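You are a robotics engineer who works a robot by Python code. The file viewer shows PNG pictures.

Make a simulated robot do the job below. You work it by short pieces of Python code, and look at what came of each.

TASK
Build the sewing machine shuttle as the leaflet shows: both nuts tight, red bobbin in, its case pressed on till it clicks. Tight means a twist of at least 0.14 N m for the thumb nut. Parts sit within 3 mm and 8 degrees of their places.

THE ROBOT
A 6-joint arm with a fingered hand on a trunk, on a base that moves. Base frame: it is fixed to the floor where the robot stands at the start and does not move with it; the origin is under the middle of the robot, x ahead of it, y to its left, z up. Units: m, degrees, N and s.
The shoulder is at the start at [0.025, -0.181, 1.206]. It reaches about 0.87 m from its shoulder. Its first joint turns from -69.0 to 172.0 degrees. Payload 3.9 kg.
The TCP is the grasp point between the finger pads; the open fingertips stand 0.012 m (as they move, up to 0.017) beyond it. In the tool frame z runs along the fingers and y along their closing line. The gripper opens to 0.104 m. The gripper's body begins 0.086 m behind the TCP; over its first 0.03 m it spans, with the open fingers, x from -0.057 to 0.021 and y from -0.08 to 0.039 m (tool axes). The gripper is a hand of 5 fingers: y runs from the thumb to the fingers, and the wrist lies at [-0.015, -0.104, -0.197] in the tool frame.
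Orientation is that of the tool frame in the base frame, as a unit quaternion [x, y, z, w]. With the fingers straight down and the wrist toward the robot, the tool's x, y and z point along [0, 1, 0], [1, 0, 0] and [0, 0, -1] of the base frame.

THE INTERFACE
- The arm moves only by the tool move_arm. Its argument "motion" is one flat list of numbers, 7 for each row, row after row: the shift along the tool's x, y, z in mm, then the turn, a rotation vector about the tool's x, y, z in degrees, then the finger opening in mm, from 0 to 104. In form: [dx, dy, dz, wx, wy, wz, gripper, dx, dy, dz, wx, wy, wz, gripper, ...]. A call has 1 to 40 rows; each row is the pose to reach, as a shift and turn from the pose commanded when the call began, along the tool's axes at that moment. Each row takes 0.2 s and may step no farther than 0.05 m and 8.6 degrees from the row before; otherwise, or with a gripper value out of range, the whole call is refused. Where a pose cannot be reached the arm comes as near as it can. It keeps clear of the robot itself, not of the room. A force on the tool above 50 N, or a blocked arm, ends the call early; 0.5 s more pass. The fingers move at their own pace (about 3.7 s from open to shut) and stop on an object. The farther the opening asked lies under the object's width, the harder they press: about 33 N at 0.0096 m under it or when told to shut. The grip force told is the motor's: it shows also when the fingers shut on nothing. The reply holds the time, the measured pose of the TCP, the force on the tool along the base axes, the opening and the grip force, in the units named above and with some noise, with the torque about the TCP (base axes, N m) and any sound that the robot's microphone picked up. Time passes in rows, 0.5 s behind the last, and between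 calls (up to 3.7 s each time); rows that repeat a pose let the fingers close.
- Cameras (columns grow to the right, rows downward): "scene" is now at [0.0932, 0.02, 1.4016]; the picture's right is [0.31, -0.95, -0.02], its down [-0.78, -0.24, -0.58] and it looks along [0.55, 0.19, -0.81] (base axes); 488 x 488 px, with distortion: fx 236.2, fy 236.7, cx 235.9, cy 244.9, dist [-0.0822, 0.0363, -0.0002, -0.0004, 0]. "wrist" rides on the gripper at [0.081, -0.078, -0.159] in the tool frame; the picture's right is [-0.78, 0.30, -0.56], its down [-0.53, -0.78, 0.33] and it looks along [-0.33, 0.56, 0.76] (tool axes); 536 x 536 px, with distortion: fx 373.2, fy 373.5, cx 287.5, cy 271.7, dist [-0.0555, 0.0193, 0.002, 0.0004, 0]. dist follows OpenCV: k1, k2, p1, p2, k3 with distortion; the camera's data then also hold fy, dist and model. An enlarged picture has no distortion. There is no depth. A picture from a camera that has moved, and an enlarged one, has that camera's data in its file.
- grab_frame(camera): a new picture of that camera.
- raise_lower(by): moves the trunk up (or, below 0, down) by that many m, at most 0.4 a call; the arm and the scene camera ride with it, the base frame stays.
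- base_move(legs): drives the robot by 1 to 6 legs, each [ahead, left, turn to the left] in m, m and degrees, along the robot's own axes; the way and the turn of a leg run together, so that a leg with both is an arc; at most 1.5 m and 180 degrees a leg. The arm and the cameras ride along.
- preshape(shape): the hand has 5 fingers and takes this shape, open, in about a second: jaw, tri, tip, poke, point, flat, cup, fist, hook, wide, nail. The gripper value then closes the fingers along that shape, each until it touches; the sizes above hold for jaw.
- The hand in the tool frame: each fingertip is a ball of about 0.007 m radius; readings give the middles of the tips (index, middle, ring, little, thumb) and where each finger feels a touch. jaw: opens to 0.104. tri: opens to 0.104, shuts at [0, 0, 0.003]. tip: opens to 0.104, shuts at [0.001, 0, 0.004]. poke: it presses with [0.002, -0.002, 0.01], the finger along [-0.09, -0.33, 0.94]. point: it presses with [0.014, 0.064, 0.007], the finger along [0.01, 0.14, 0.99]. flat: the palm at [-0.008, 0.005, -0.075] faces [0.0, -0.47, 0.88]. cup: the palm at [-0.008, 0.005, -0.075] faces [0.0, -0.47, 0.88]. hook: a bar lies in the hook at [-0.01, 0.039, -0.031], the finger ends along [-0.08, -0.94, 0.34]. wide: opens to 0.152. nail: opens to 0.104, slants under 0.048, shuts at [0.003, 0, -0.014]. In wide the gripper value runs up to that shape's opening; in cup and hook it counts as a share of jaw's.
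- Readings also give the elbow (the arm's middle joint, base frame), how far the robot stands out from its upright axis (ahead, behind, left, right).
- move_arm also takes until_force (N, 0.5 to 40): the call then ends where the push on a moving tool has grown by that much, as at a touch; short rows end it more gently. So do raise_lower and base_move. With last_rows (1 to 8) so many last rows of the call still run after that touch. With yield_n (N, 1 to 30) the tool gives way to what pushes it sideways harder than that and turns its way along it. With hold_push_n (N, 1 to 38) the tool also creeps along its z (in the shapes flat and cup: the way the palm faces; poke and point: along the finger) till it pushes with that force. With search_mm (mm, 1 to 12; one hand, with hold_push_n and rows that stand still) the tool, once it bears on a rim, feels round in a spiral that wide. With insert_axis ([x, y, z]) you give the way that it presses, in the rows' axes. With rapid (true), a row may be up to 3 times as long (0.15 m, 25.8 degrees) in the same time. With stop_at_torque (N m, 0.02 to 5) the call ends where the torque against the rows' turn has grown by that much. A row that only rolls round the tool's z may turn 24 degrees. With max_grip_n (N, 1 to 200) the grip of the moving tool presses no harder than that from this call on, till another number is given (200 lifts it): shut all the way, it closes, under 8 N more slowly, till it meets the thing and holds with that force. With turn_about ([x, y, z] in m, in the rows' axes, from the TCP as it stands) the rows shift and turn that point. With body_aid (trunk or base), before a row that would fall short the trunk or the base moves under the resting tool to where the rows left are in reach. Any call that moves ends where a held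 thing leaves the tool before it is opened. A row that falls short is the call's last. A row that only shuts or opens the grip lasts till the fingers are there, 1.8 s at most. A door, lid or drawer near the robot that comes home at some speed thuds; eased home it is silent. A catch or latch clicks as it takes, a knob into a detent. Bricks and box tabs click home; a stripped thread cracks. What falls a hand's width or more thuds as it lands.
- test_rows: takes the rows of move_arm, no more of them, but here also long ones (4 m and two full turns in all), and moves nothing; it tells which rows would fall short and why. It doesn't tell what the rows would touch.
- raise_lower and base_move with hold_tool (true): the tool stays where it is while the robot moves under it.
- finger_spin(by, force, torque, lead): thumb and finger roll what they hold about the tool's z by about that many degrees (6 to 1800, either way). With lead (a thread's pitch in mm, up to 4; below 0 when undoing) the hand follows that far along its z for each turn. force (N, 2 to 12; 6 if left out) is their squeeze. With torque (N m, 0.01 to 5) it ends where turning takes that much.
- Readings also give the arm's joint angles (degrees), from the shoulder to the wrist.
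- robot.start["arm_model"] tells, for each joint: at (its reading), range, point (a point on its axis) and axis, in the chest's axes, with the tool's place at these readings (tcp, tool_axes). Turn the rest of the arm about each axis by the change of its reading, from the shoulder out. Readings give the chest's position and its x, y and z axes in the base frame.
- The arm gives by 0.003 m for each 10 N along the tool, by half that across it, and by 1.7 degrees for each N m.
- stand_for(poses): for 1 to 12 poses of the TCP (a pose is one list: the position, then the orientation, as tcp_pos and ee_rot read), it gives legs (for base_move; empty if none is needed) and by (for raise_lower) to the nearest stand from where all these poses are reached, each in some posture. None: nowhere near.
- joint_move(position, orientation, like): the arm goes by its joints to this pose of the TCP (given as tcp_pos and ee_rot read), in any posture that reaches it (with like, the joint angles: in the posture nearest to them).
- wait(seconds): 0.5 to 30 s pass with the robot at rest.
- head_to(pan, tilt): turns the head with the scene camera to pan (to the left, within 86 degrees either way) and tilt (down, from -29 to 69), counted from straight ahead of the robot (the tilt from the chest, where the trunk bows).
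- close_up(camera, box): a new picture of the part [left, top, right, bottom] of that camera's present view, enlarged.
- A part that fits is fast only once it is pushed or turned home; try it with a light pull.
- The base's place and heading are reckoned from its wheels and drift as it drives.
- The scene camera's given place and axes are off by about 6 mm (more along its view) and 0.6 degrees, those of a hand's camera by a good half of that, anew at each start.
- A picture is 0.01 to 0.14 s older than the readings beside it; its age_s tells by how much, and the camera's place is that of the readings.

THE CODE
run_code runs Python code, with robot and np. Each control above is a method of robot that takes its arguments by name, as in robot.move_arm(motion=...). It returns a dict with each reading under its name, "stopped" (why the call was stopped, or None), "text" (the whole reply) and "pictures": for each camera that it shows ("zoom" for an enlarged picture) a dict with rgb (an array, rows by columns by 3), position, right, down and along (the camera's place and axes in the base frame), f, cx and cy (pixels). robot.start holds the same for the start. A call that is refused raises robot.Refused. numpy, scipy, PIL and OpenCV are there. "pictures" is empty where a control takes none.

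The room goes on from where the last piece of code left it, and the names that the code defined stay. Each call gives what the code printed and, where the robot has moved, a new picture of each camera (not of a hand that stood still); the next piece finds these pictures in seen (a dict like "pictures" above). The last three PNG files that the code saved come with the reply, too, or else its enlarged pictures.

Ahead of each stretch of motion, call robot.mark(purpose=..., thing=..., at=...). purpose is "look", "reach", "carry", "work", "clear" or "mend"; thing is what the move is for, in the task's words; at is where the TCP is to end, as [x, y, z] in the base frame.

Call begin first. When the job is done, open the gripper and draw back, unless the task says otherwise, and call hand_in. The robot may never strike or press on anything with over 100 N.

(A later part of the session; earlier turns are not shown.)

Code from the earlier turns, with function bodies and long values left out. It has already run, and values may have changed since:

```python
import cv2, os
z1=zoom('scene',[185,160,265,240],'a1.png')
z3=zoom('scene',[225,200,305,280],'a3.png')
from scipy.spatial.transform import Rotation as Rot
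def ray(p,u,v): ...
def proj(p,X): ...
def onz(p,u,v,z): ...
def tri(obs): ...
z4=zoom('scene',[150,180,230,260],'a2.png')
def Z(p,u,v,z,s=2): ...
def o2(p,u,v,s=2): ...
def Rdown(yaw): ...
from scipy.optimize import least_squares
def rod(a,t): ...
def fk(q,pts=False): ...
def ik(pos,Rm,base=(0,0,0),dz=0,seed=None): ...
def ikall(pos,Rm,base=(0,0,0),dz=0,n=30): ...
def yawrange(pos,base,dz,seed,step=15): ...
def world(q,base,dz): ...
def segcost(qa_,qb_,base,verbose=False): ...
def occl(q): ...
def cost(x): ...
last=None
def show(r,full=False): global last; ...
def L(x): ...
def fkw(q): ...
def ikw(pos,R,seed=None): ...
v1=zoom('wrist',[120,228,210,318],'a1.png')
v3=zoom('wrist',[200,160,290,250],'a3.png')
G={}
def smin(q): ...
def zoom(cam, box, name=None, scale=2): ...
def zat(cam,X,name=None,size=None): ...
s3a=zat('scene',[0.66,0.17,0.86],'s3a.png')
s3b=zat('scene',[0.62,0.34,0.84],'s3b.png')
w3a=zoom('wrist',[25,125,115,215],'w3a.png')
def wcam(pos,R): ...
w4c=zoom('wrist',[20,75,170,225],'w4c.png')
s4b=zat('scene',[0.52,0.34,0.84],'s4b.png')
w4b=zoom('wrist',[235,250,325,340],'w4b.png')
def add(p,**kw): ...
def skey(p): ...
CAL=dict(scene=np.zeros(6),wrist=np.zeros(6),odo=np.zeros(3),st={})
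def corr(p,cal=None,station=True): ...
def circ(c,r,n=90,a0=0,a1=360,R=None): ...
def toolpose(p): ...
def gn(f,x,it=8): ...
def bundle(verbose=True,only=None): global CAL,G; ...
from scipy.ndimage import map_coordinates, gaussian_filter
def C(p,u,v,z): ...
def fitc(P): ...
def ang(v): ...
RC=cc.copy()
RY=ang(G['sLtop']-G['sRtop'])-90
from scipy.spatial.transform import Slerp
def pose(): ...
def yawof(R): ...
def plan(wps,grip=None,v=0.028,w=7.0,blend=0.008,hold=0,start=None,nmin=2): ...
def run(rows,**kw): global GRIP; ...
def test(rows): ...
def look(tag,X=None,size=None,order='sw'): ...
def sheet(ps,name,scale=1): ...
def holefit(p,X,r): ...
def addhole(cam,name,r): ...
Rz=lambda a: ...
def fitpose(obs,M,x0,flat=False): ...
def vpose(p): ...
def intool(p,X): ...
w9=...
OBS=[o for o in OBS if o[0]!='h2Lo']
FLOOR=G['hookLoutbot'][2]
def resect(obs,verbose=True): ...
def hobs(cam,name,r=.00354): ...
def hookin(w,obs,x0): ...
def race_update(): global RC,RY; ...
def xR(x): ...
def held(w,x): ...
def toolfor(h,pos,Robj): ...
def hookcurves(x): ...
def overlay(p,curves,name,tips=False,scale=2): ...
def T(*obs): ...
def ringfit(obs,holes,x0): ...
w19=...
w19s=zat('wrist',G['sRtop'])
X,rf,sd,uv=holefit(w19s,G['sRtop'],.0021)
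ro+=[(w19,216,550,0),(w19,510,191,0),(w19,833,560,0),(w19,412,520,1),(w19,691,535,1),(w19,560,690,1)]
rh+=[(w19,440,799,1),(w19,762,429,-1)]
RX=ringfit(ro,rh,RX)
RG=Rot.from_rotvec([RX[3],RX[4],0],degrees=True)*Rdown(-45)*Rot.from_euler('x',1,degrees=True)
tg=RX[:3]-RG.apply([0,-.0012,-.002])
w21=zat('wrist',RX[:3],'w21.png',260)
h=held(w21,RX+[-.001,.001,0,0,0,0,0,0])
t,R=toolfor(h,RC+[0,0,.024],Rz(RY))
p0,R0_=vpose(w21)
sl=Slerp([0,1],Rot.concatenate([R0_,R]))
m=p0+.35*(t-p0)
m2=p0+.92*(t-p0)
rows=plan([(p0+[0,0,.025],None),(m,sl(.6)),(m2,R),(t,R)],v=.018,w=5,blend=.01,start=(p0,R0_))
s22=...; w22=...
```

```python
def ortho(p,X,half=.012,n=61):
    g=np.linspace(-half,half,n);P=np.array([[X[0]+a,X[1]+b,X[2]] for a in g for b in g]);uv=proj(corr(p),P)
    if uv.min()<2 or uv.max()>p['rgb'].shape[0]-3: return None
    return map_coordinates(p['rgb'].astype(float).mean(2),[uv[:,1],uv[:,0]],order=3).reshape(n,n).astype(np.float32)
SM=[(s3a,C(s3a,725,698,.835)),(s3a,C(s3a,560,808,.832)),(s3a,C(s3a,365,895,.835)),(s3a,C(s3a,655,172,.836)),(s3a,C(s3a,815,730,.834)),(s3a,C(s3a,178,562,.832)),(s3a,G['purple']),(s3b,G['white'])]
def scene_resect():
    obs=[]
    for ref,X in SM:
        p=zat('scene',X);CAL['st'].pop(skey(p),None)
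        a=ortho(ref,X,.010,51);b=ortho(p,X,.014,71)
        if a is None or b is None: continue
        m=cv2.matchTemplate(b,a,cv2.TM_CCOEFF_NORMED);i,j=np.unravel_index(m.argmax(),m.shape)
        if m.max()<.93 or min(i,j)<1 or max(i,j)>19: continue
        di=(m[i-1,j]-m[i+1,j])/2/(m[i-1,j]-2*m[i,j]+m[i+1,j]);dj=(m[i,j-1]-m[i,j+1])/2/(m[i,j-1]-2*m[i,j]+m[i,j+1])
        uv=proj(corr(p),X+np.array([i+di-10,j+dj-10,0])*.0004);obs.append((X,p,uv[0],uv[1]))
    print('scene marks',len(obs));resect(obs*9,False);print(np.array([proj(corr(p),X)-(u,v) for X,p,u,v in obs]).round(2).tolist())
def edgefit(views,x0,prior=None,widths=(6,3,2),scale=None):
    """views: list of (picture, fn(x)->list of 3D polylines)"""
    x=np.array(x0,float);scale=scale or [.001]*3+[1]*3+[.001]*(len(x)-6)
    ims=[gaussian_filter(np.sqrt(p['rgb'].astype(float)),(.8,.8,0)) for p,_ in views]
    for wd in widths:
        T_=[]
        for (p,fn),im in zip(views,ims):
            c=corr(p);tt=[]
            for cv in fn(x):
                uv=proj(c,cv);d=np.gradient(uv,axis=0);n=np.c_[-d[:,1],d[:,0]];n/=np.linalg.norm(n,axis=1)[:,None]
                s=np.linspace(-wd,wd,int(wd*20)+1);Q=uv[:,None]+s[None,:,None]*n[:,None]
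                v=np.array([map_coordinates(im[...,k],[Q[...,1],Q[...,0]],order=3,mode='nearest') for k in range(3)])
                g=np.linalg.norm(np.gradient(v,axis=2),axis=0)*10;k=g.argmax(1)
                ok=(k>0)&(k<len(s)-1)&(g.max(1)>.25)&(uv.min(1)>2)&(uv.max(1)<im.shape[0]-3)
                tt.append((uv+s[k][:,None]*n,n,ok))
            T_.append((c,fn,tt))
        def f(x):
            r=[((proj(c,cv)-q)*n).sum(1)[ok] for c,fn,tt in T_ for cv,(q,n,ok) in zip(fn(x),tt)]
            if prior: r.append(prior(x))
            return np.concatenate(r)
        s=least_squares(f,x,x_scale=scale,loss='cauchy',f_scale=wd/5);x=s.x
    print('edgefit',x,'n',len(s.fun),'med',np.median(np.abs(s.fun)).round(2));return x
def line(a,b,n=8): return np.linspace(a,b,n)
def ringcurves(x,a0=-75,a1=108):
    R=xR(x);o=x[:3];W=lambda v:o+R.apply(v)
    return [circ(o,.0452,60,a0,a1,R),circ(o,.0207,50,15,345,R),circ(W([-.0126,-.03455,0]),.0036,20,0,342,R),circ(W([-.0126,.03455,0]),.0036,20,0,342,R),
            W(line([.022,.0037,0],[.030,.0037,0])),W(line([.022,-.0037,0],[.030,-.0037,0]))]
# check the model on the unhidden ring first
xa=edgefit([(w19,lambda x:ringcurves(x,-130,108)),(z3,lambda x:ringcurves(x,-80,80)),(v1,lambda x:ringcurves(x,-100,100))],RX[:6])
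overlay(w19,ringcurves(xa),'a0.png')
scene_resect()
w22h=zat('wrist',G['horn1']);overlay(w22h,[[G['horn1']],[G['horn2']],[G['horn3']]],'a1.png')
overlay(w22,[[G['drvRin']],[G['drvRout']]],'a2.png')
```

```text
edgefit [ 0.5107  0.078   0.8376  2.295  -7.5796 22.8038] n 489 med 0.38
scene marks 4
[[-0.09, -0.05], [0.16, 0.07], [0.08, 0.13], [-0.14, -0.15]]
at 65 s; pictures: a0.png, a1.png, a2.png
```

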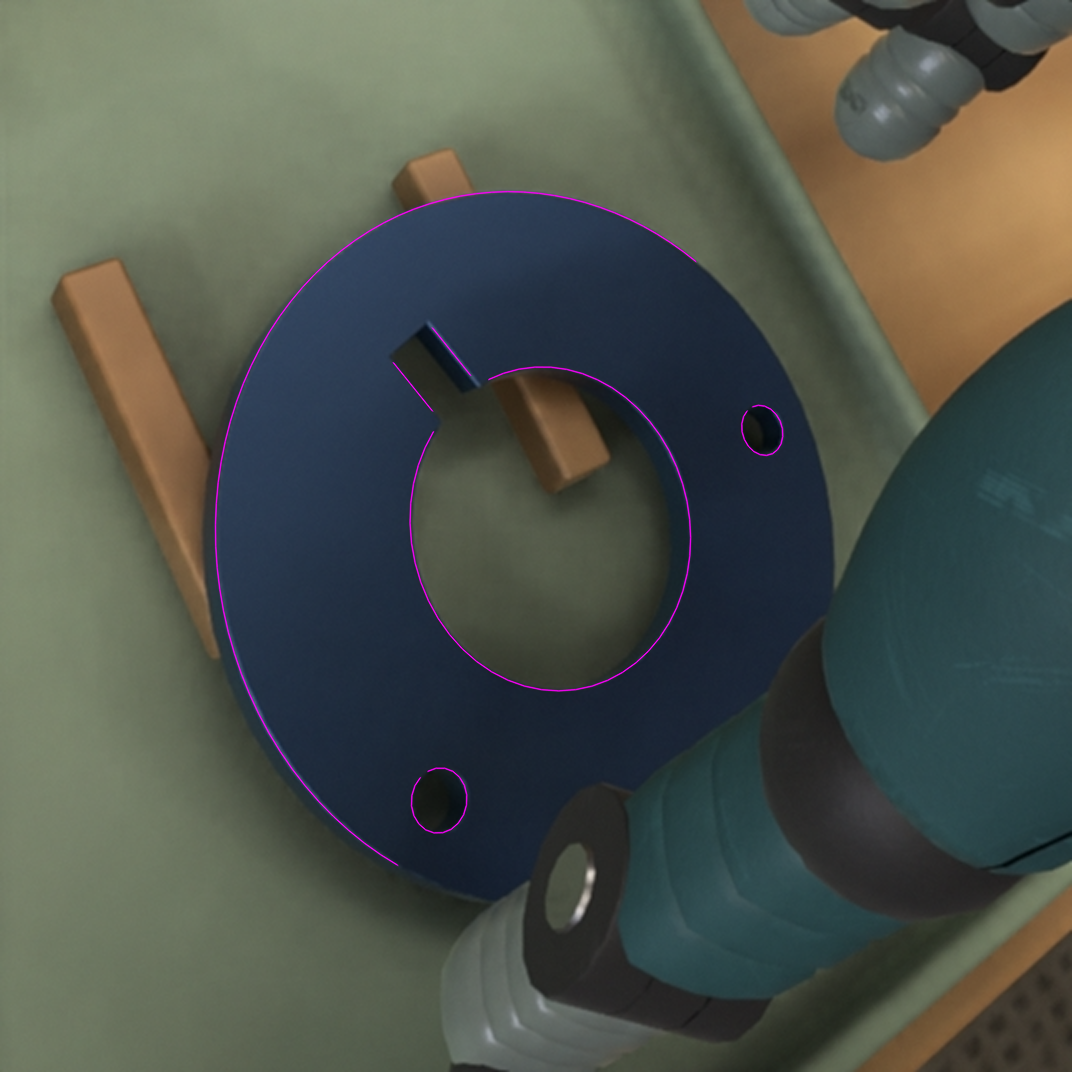

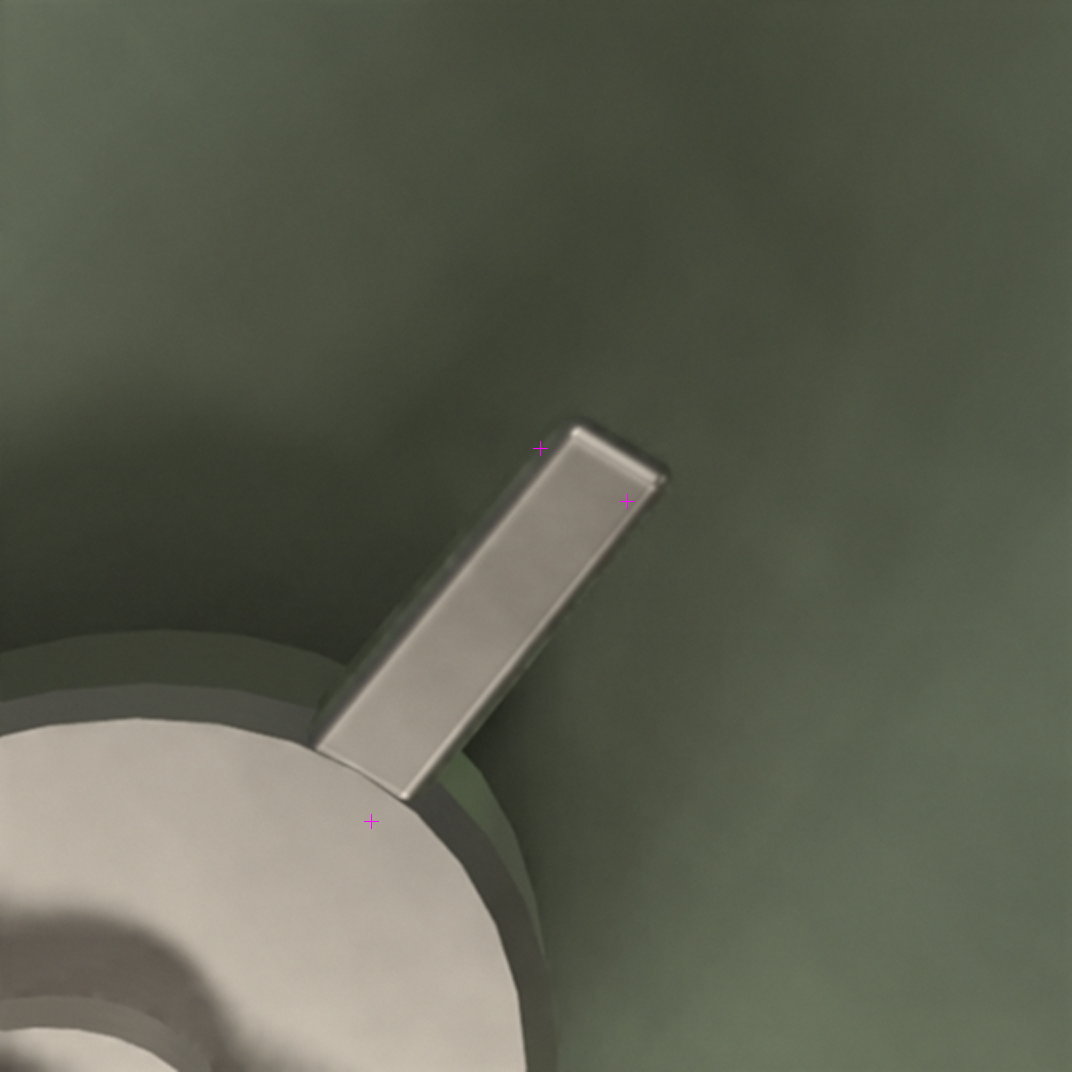

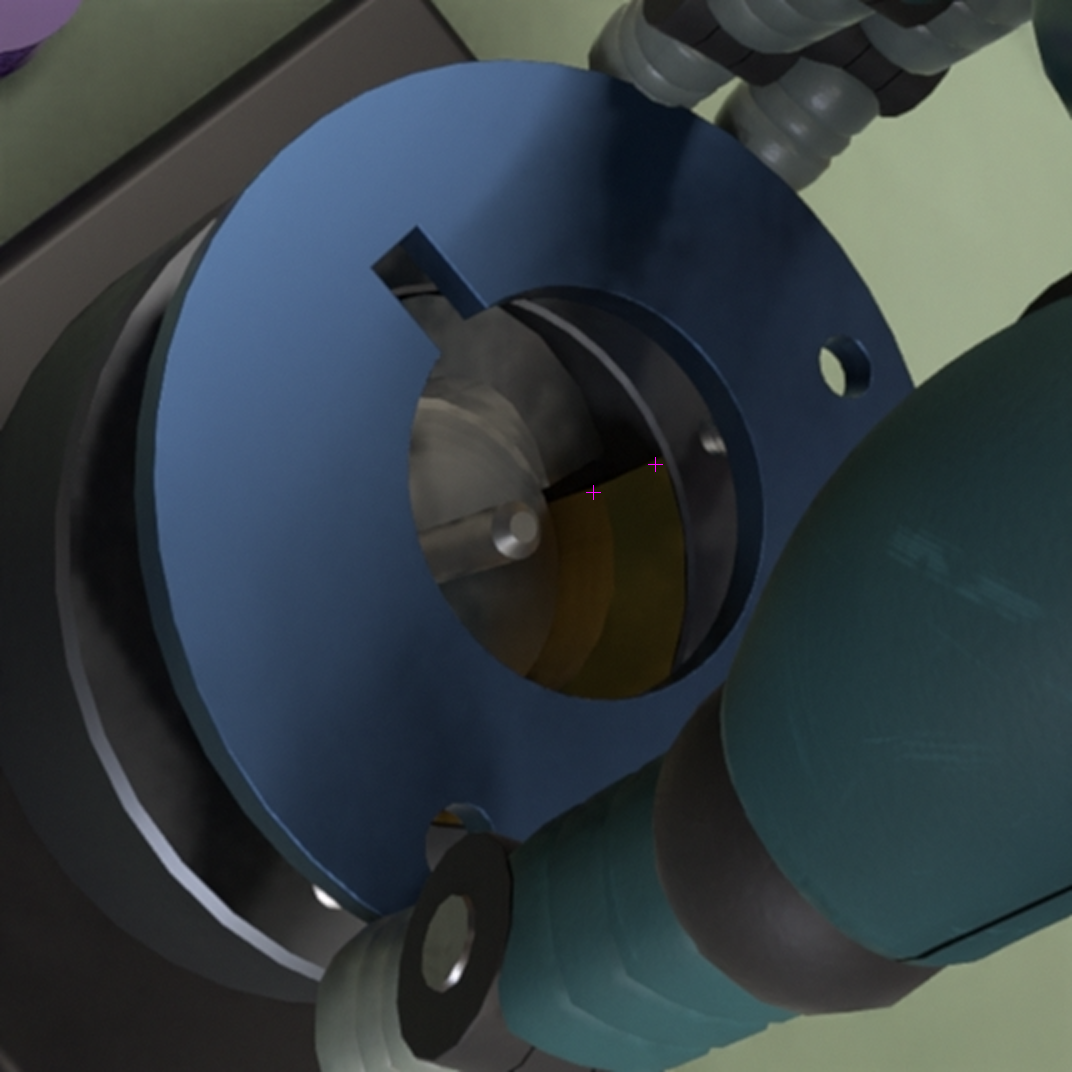

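```python
resect([(G[k],)+o2(w22h,u,v) for k,u,v in [('horn1',662,479),('horn2',575,427),('horn3',406,797)]]+[(G['drvRout'],)+o2(w22,663,459),(G['drvRin'],)+o2(w22,600,487)]+hobs('wrist','purple'))
RM=dict(hR=np.array([-.0126,-.03455,0]),nL=np.array([.031,.0038,0]),nR=np.array([.031,-.0038,0]),hL=np.array([-.0126,.03455,0]))
x=fitpose([(w22,'hR',846,366),(w22,'nL',371,267),(w22,'nR',417,225),(w22,'hL',461,845),(s22,'hR',639,464)],RM,np.r_[RC+[0,0,.024],0,0,RY])
def ringcurves(x,a0=-105,a1=105):
    R=xR(x);o=x[:3];W=lambda v:o+R.apply(v)
    return [circ(o,.0451,60,a0,a1,R),circ(o,.02055,50,15,345,R),circ(W([-.0126,-.03455,0]),.00355,20,0,342,R),circ(W([-.0126,.03455,0]),.00355,10,-90,40,R),
            W(line([.022,.00385,0],[.030,.00385,0])),W(line([.022,-.00385,0],[.030,-.00385,0]))]
def ringscene(x):
    R=xR(x);o=x[:3]
    return [circ(o,.0451,15,-135,-100,R),circ(o,.0451,8,50,70,R),circ(o,.02055,20,100,240,R),circ(o-R.apply([0,0,.005]),.0451,20,135,200,R),circ(o+R.apply([-.0126,-.03455,0]),.00355,12,0,330,R)]
xw=edgefit([(w22,ringcurves)],x,widths=(4,3,2))
x22=edgefit([(w22,ringcurves),(s22,ringscene)],xw,widths=(3,2))
print((xw[:3]-RC)*1000,(x22[:3]-RC)*1000,x22[5]-RY,intool(w22,x22[:3]))
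for k,s in [('hL','sLtop'),('hR','sRtop')]: print(k,(x22[:3]+xR(x22).apply(RM[k]-[0,0,.005])-G[s])*1000)
overlay(w22,ringcurves(x22)+[circ(RC,.0293),circ(RC,.045)],'a1.png');overlay(s22,ringscene(x22)+[circ(RC,.045,30,120,240)],'a2.png')
```

```text
resect [-0.97  0.34 -0.38 -0.82 -0.02  0.04] res [-0.7  0.2 -0.5 -0.3  0.6  0.  -0.  -0.8  0.6 -0.6  0.4  0.9]
fit [ 0.6329  0.2074  0.8932 -0.5374  1.6679  5.3836] res [ 0.2 -0.1 -1.   0.5  0.7 -0.9  0.2  0.2  0.2  0.8]
edgefit [ 0.6329  0.2076  0.8934 -0.5656  1.1942  5.5161] n 148 med 0.33
edgefit [ 0.6329  0.2077  0.8936 -0.4472  1.1698  5.5165] n 221 med 0.32
[ 1.7277 -1.0191 23.1482] [ 1.7522 -0.9011 23.352 ] 0.6019853176116037 [-0.0003 -0.0011  0.0019]
hL [ 1.3075 -1.1128  6.3763]
hR [ 2.0397 -1.1038  6.8522]
at 65 s; pictures: a1.png, a2.png
```

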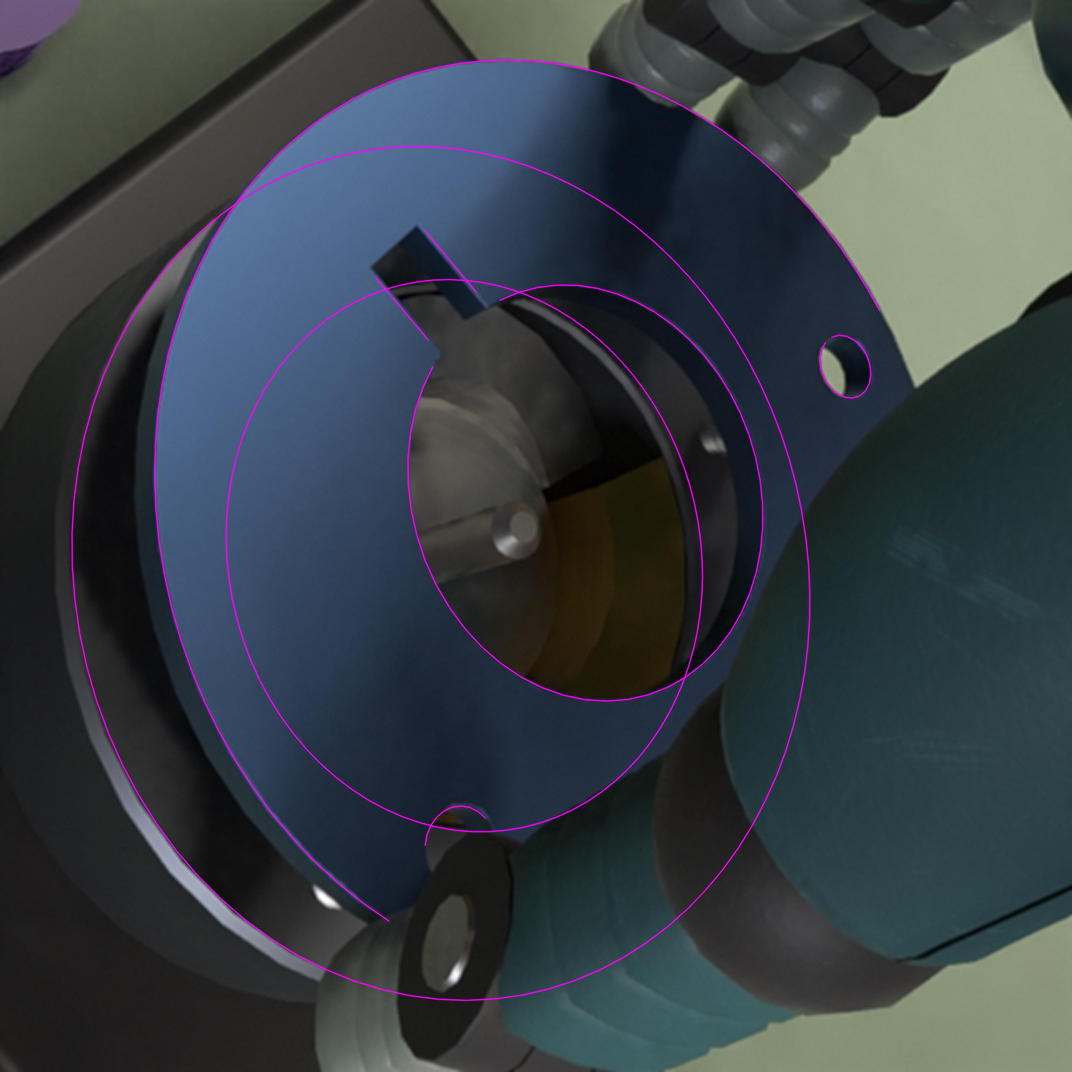

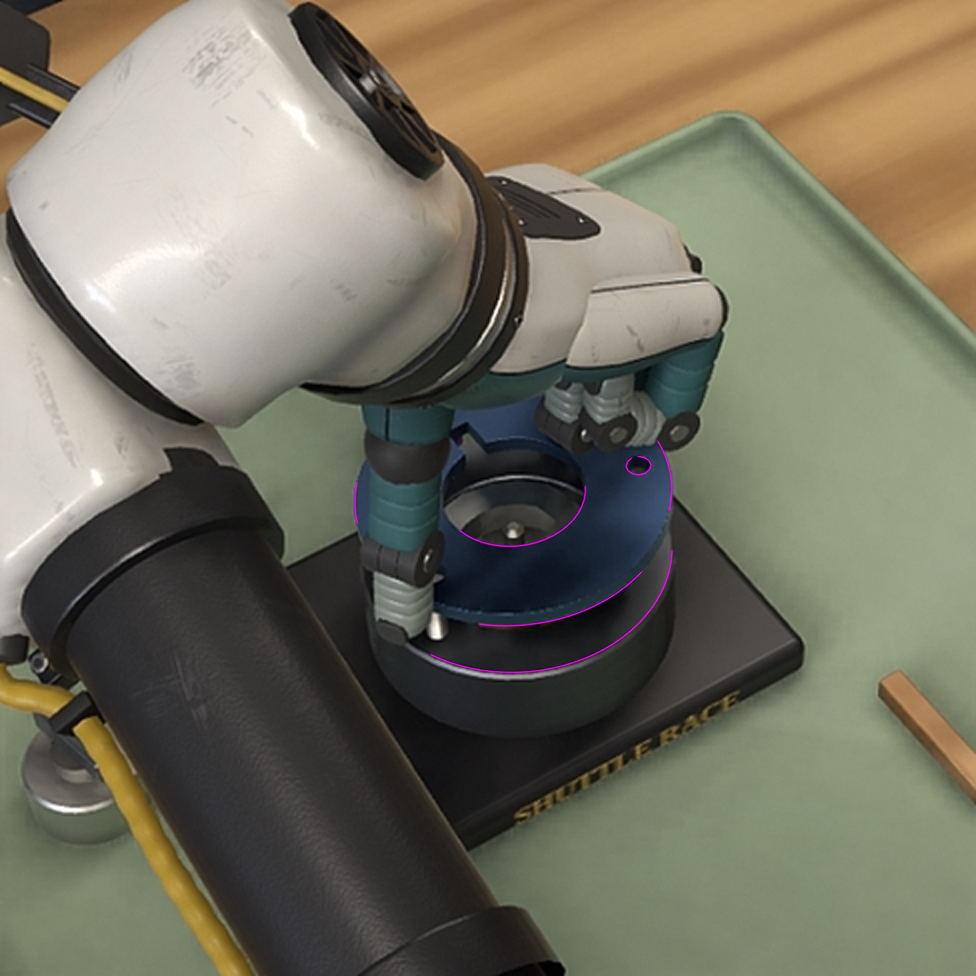

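```python
ZTOP=RC[2]-.0005
h=held(w22,x22)
t,R=toolfor(h,[RC[0],RC[1],ZTOP+.005+.001],Rz(RY))
rows=plan([(t+[0,0,.0145],R),(t,R)],v=.0022,w=1,blend=.0006,start=vpose(w22));print(rows[-1],len(rows))
r=run(rows,until_force=3)
s23,w23=look(23,RC+[0,0,.008],200)
```

```text
[-1.3205 -1.2699 17.8629 -0.1388  1.2558  0.5782 70.    ] 11
t: 67.7
tcp_pos: [0.6296, 0.2067, 0.8792]
ee_rot: [0.974, 0.228, 0.007, -0.011]
wrist_force: [0.7, -0.3, -1.8]
torque: [-0.02, -0.02, -0.02]
grip_width: 0.0893
gripper_force: 11.8
fingertips: [[0.0088, 0.048, 0.0054], [-0.0089, 0.0491, 0.0044], [-0.0255, -0.0042, -0.0649], [-0.0378, -0.0051, -0.0709], [0.0001, -0.0528, 0.0022]]
touch: [[0.0085, 0.0433, 0.0032], [-0.0086, 0.0438, 0.0049], -, -, [0.0004, -0.0481, 0.0013]]
joint angles: [24.2, -4.1, 0.0, 77.0, -36.7, -85.6, 66.7]
joints allow a turn about the tool's z of: [80.0, -180.0]
stopped: None
pose [0.6307 0.2076 0.8777] yaw -63.65 z [ 0.0098  0.0219 -0.9997]
at 68 s; pictures: scene, wrist, s23.png, w23.png
```

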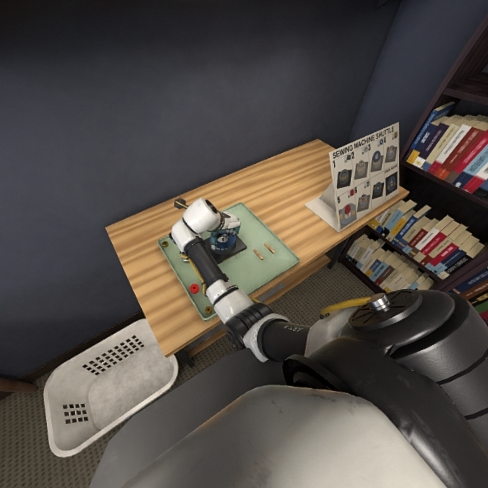

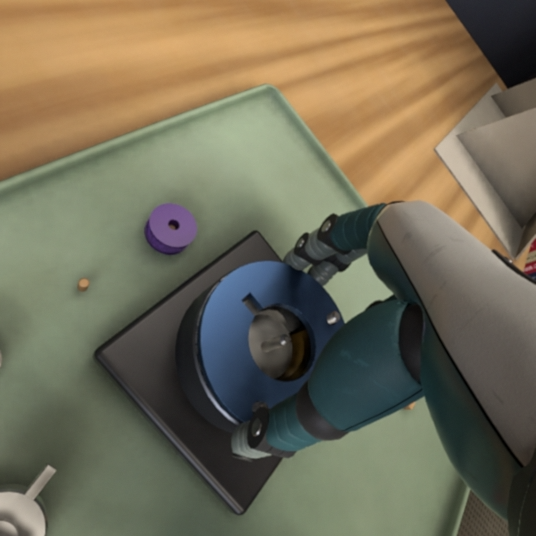

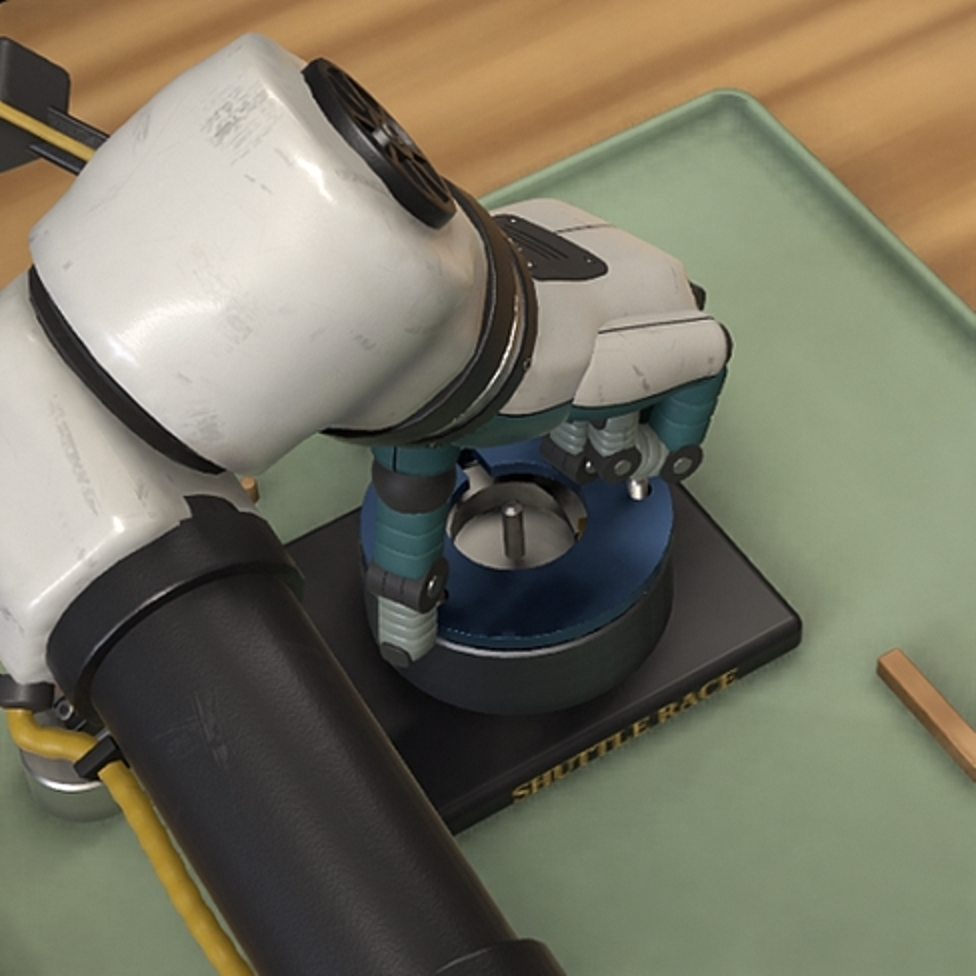

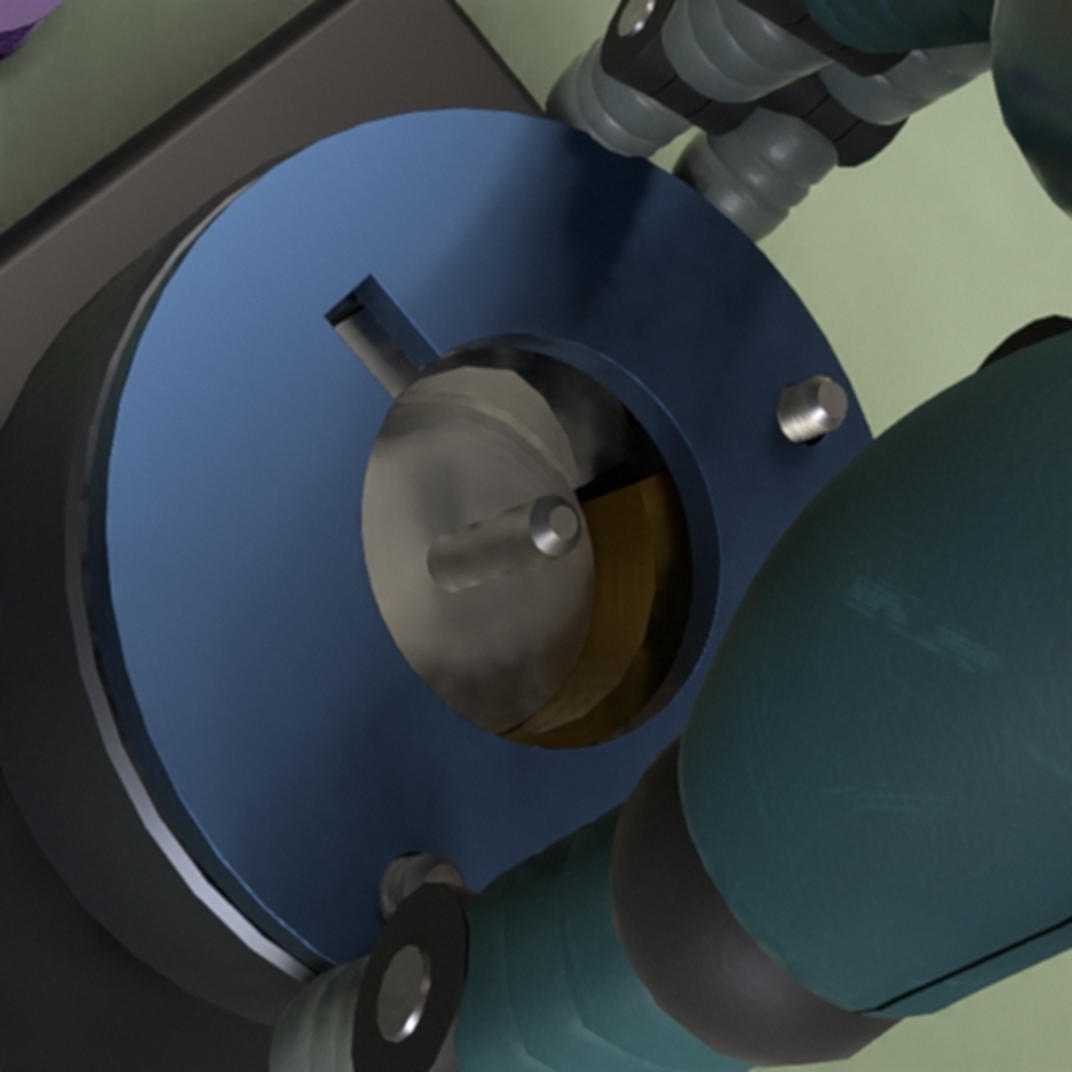

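```python
TY=4.9
def rimray(p,u,v,nut,axis):
    o,d=ray(*o2(corr(p),u,v));o=Rz(-TY).apply(o-G[nut]*[1,1,0]);d=Rz(-TY).apply(d)
    out=[]
    for hgt in [.008,.010,.012]:
        X=o+d*(FLOOR+hgt-o[2])/d[2];out.append(round(X[axis]*1000,1))
    return out,'along',round(X[1-axis]*1000)
print('nut1',G['nut1'],'nut2',G['nut2'],'red',G['red'],FLOOR)
print('near rim, inner silhouette w3a',rimray(w3a,400,353,'nut1',0),rimray(w3a,800,328,'nut1',0))
print('near rim, inner silhouette v3',rimray(v3,700,312,'nut1',0),rimray(v3,840,242,'nut1',0))
print('near rim, inner silhouette z4',rimray(z4,210,783,'nut1',0),rimray(z4,300,798,'nut1',0))
print('near rim, inner silhouette s4b',rimray(s4b,590,898,'nut1',0),rimray(s4b,700,828,'nut1',0))
print('left rim outer silhouette w3a',rimray(w3a,890,600,'nut1',1),rimray(w3a,812,800,'nut1',1))
print('left rim outer s4b',rimray(s4b,453,830,'nut1',1),'inner',rimray(s4b,472,830,'nut1',1))
print('left rim outer z4',rimray(z4,182,665,'nut1',1))
print('nut2 left outer w4c',rimray(w4c,600,101,'nut2',1),'s3b outer',rimray(s3b,146,350,'nut2',1),'inner',rimray(s3b,162,350,'nut2',1))
print('nut2 far outer w4c',rimray(w4c,940,208,'nut2',0),'s3b',rimray(s3b,250,196,'nut2',0),'z1',rimray(z1,300,147,'nut2',0))
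print('far outer w9',rimray(w9,810,530,'nut2',0),'w4b',rimray(w4b,720,300,'nut2',0))
X,rf,sd,uv=holefit(w3a,G['nut1'],.0102);print(X,rf,sd)
overlay(w3a,[circ(X,rf),circ(X-[0,0,.001],.0108),circ(X-[0,0,.011],.0108),circ(X-[0,0,.0155],.0085)],'a1.png')
for yaw in [50,95,120,140]:
    print(yaw,ikw(G['nut1'],Rdown(yaw),np.array([0,20,0,110,40,-80,-50.])))
for yaw in [-40,35,50]: print(yaw,ikw(G['nut2'],Rdown(yaw)))
```

```text
nut1 [0.434  0.3589 0.8425] nut2 [0.7367 0.3906 0.8425] red [0.5211 0.3674 0.8395] 0.8269320504973964
near rim, inner silhouette w3a ([np.float64(-16.3), np.float64(-18.0), np.float64(-19.7)], 'along', -15) ([np.float64(-16.2), np.float64(-17.9), np.float64(-19.6)], 'along', 11)
near rim, inner silhouette v3 ([np.float64(-11.1), np.float64(-14.8), np.float64(-18.5)], 'along', -46) ([np.float64(-12.7), np.float64(-16.4), np.float64(-20.1)], 'along', 4)
near rim, inner silhouette z4 ([np.float64(-16.9), np.float64(-18.2), np.float64(-19.4)], 'along', 5) ([np.float64(-16.6), np.float64(-17.8), np.float64(-19.1)], 'along', -19)
near rim, inner silhouette s4b ([np.float64(-18.2), np.float64(-19.0), np.float64(-19.7)], 'along', 10) ([np.float64(-18.0), np.float64(-18.8), np.float64(-19.6)], 'along', -21)
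left rim outer silhouette w3a ([np.float64(31.9), np.float64(29.2), np.float64(26.4)], 'along', 2) ([np.float64(32.1), np.float64(29.4), np.float64(26.6)], 'along', 18)
left rim outer s4b ([np.float64(29.4), np.float64(29.6), np.float64(29.8)], 'along', 14) inner ([np.float64(25.5), np.float64(25.7), np.float64(25.9)], 'along', 12)
left rim outer z4 ([np.float64(28.9), np.float64(27.7), np.float64(26.5)], 'along', 14)
nut2 left outer w4c ([np.float64(23.4), np.float64(22.1), np.float64(20.7)], 'along', -5) s3b outer ([np.float64(24.7), np.float64(24.8), np.float64(25.0)], 'along', -7) inner ([np.float64(20.7), np.float64(20.8), np.float64(21.0)], 'along', -9)
nut2 far outer w4c ([np.float64(33.7), np.float64(32.0), np.float64(30.3)], 'along', -8) s3b ([np.float64(36.1), np.float64(34.2), np.float64(32.4)], 'along', -26) z1 ([np.float64(35.0), np.float64(32.5), np.float64(30.0)], 'along', -26)
far outer w9 ([np.float64(35.7), np.float64(32.9), np.float64(30.0)], 'along', -265) w4b ([np.float64(34.5), np.float64(32.7), np.float64(31.0)], 'along', -238)
[0.4339 0.359  0.8425] 0.009717619207740424 0.06980147085330597
50 (array([-10.126 ,  -6.9074,   0.    , 122.5653,  20.3793, -86.5337, -45.6788]), np.float64(2.1708387759620822e-13))
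95 (array([   2.4186,    0.6465,    0.    ,  111.919 ,   40.4386, -109.4936,  -75.8052]), np.float64(8.045875367515048e-14))
120 (array([   5.5286,    1.9936,    0.    ,  105.9528,   44.8703, -115.    ,  -95.6818]), np.float64(28.878726984593616))
140 (array([   5.1429,    1.1747,    0.    ,  103.2974,   41.5689, -115.    , -114.8581]), np.float64(67.22923345547933))
-40 (array([ 47.3974, -16.2296,   0.    ,  25.744 , -48.3607, -58.8435,  74.1651]), np.float64(3.6851236425457757e-13))
35 (array([ 43.2477,  -5.8705,   0.    ,  47.1949,  14.804 , -57.8535, -32.831 ]), np.float64(2.572913179197328e-13))
50 (array([ 50.282 ,  -3.3312,   0.    ,  36.1238,  26.3443, -60.6827, -52.1233]), np.float64(2.851540013947391e-12))
at 68 s; pictures: a1.png
```

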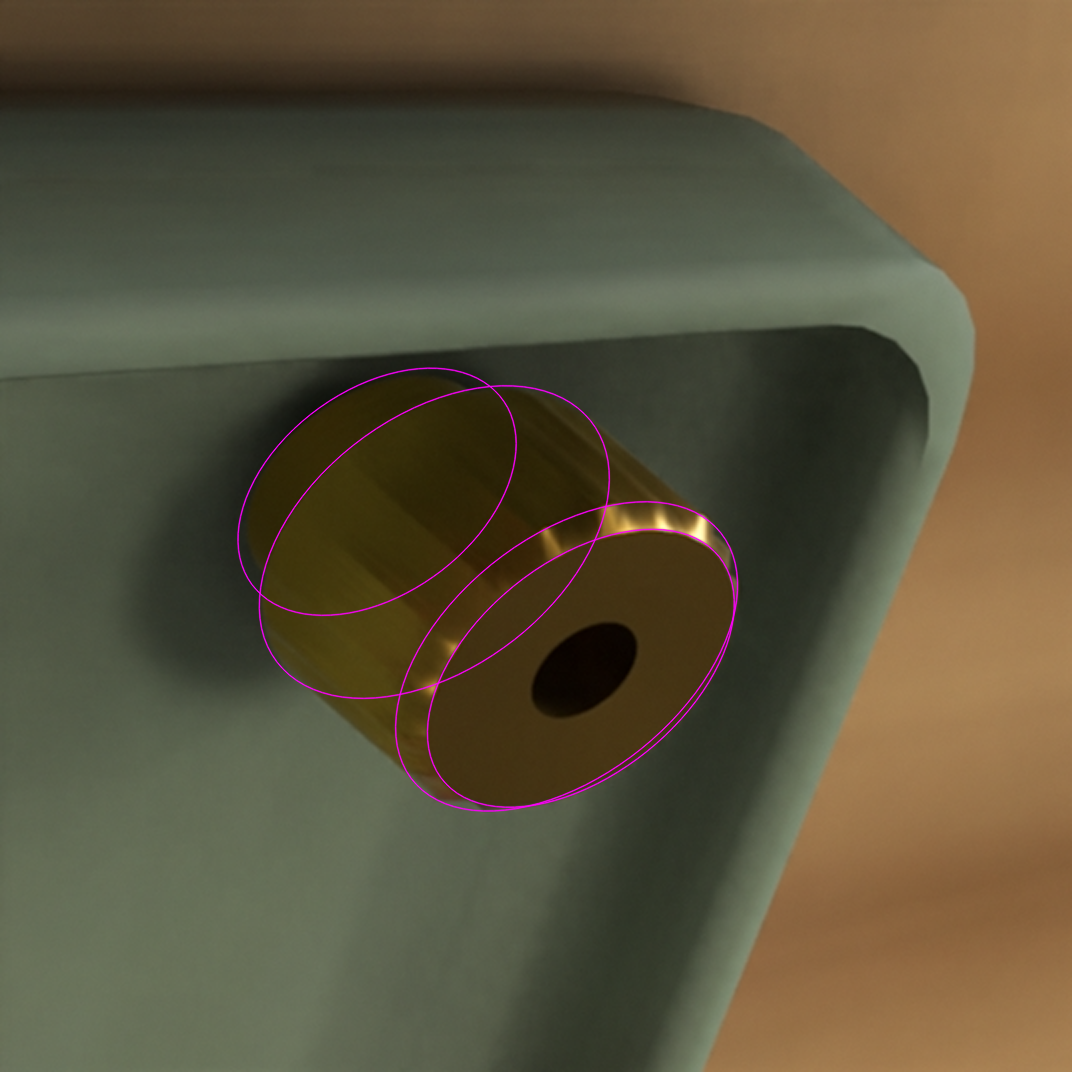

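```python
r=run([[0,0,.8,0,0,0,70],[0,0,1.4,0,0,0,70],[0,0,1.4,0,0,0,104]])
robot.mark(purpose='clear',thing='blue ring',at=L(RC+[0,0,.04]))
p0,R0_=pose()
r=run(plan([(p0+[0,0,.032],None)],104,v=.012))
r=robot.preshape(shape='tip');show(r)
robot.mark(purpose='reach',thing='thumb nut',at=L(G['nut2']))
p0,R0_=pose();RN=Rdown(37);sl=Slerp([0,1],Rot.concatenate([R0_,RN]));t=G['nut2']+[0,0,.025]
m=p0+.9*(t-p0);m[2]=.905
rows=plan([(m,RN),(t,RN)],28,v=.02,w=7.5,blend=.015,start=(p0,R0_));print(len(rows))
if 'every row' in test(rows):
    r=run(rows)
    s24r=zat('scene',RC,'s24r.png')
    s24,w24=look(24,G['nut2']+[0,0,.005],150)
```

```text
t: 69.4
tcp_pos: [0.629, 0.2087, 0.8769]
ee_rot: [0.974, 0.228, 0.007, -0.011]
wrist_force: [-0.4, 0.9, 0.4]
torque: [-0.04, 0.0, 0.02]
grip_width: 0.0981
gripper_force: 0.1
fingertips: [[0.0092, 0.0573, 0.0042], [-0.0085, 0.0598, 0.0045], [-0.0248, -0.0064, -0.0595], [-0.0367, -0.0087, -0.0644], [-0.0001, -0.0585, 0.002]]
joint angles: [24.2, -4.1, 0.0, 76.7, -36.8, -85.4, 66.9]
joints allow a turn about the tool's z of: [80.0, -180.0]
stopped: None
pose [0.6298 0.2086 0.8765] yaw -63.58 z [ 0.0086  0.0237 -0.9997]
t: 70.7
tcp_pos: [0.6306, 0.2075, 0.9105]
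ee_rot: [0.974, 0.228, 0.007, -0.011]
wrist_force: [-0.3, -0.3, 0.6]
torque: [0.01, 0.02, 0.0]
grip_width: 0.1028
gripper_force: 0.1
fingertips: [[0.0092, 0.0573, 0.0042], [-0.0085, 0.0598, 0.0045], [-0.0255, -0.0066, -0.0543], [-0.0367, -0.0078, -0.0626], [0.0003, -0.0597, 0.0021]]
joint angles: [25.6, -4.3, 0.0, 80.8, -36.8, -89.9, 63.7]
joints allow a turn about the tool's z of: [90.0, -190.0]
stopped: None
pose [0.6293 0.2083 0.9083] yaw -63.65 z [ 0.0096  0.0221 -0.9997]
t: 71.6
tcp_pos: [0.6306, 0.2075, 0.9103]
ee_rot: [0.973, 0.228, 0.006, -0.01]
wrist_force: [-0.5, -0.4, 0.0]
torque: [-0.01, 0.0, 0.05]
grip_width: 0.0975
gripper_force: 0.0
fingertips: [[0.0004, 0.058, 0.0026], [-0.0094, -0.003, -0.0422], [-0.0255, -0.0066, -0.0543], [-0.0367, -0.0078, -0.0626], [0.0005, -0.0589, 0.0024]]
joint angles: [25.6, -4.3, 0.0, 80.7, -36.8, -89.9, 63.7]
stopped: None
18
every row is in reach
fingertips at the last pose, as now bent (base frame): [[0.784, 0.425, 0.868], [0.74, 0.38, 0.917], [0.747, 0.366, 0.925], [0.754, 0.355, 0.932], [0.69, 0.354, 0.867]]
t: 76.4
tcp_pos: [0.738, 0.39, 0.8688]
ee_rot: [0.448, 0.894, 0.004, 0.0]
wrist_force: [-0.1, -0.2, 0.2]
torque: [-0.02, 0.01, -0.01]
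grip_width: 0.0284
gripper_force: 0.1
fingertips: [[0.0001, 0.0209, 0.0046], [-0.0091, -0.0033, -0.0473], [-0.0255, -0.0066, -0.0543], [-0.0367, -0.0078, -0.0626], [-0.0008, -0.0225, 0.0029]]
joint angles: [42.9, -5.8, 0.0, 53.4, 15.3, -63.9, -33.2]
joints allow a turn about the tool's z of: [90.0, -20.0]
stopped: None
pose [0.7377 0.3891 0.8678] yaw 36.85 z [ 0.0034  0.0082 -1.    ]
at 76 s; pictures: scene, wrist, s24r.png, s24.png, w24.png
```

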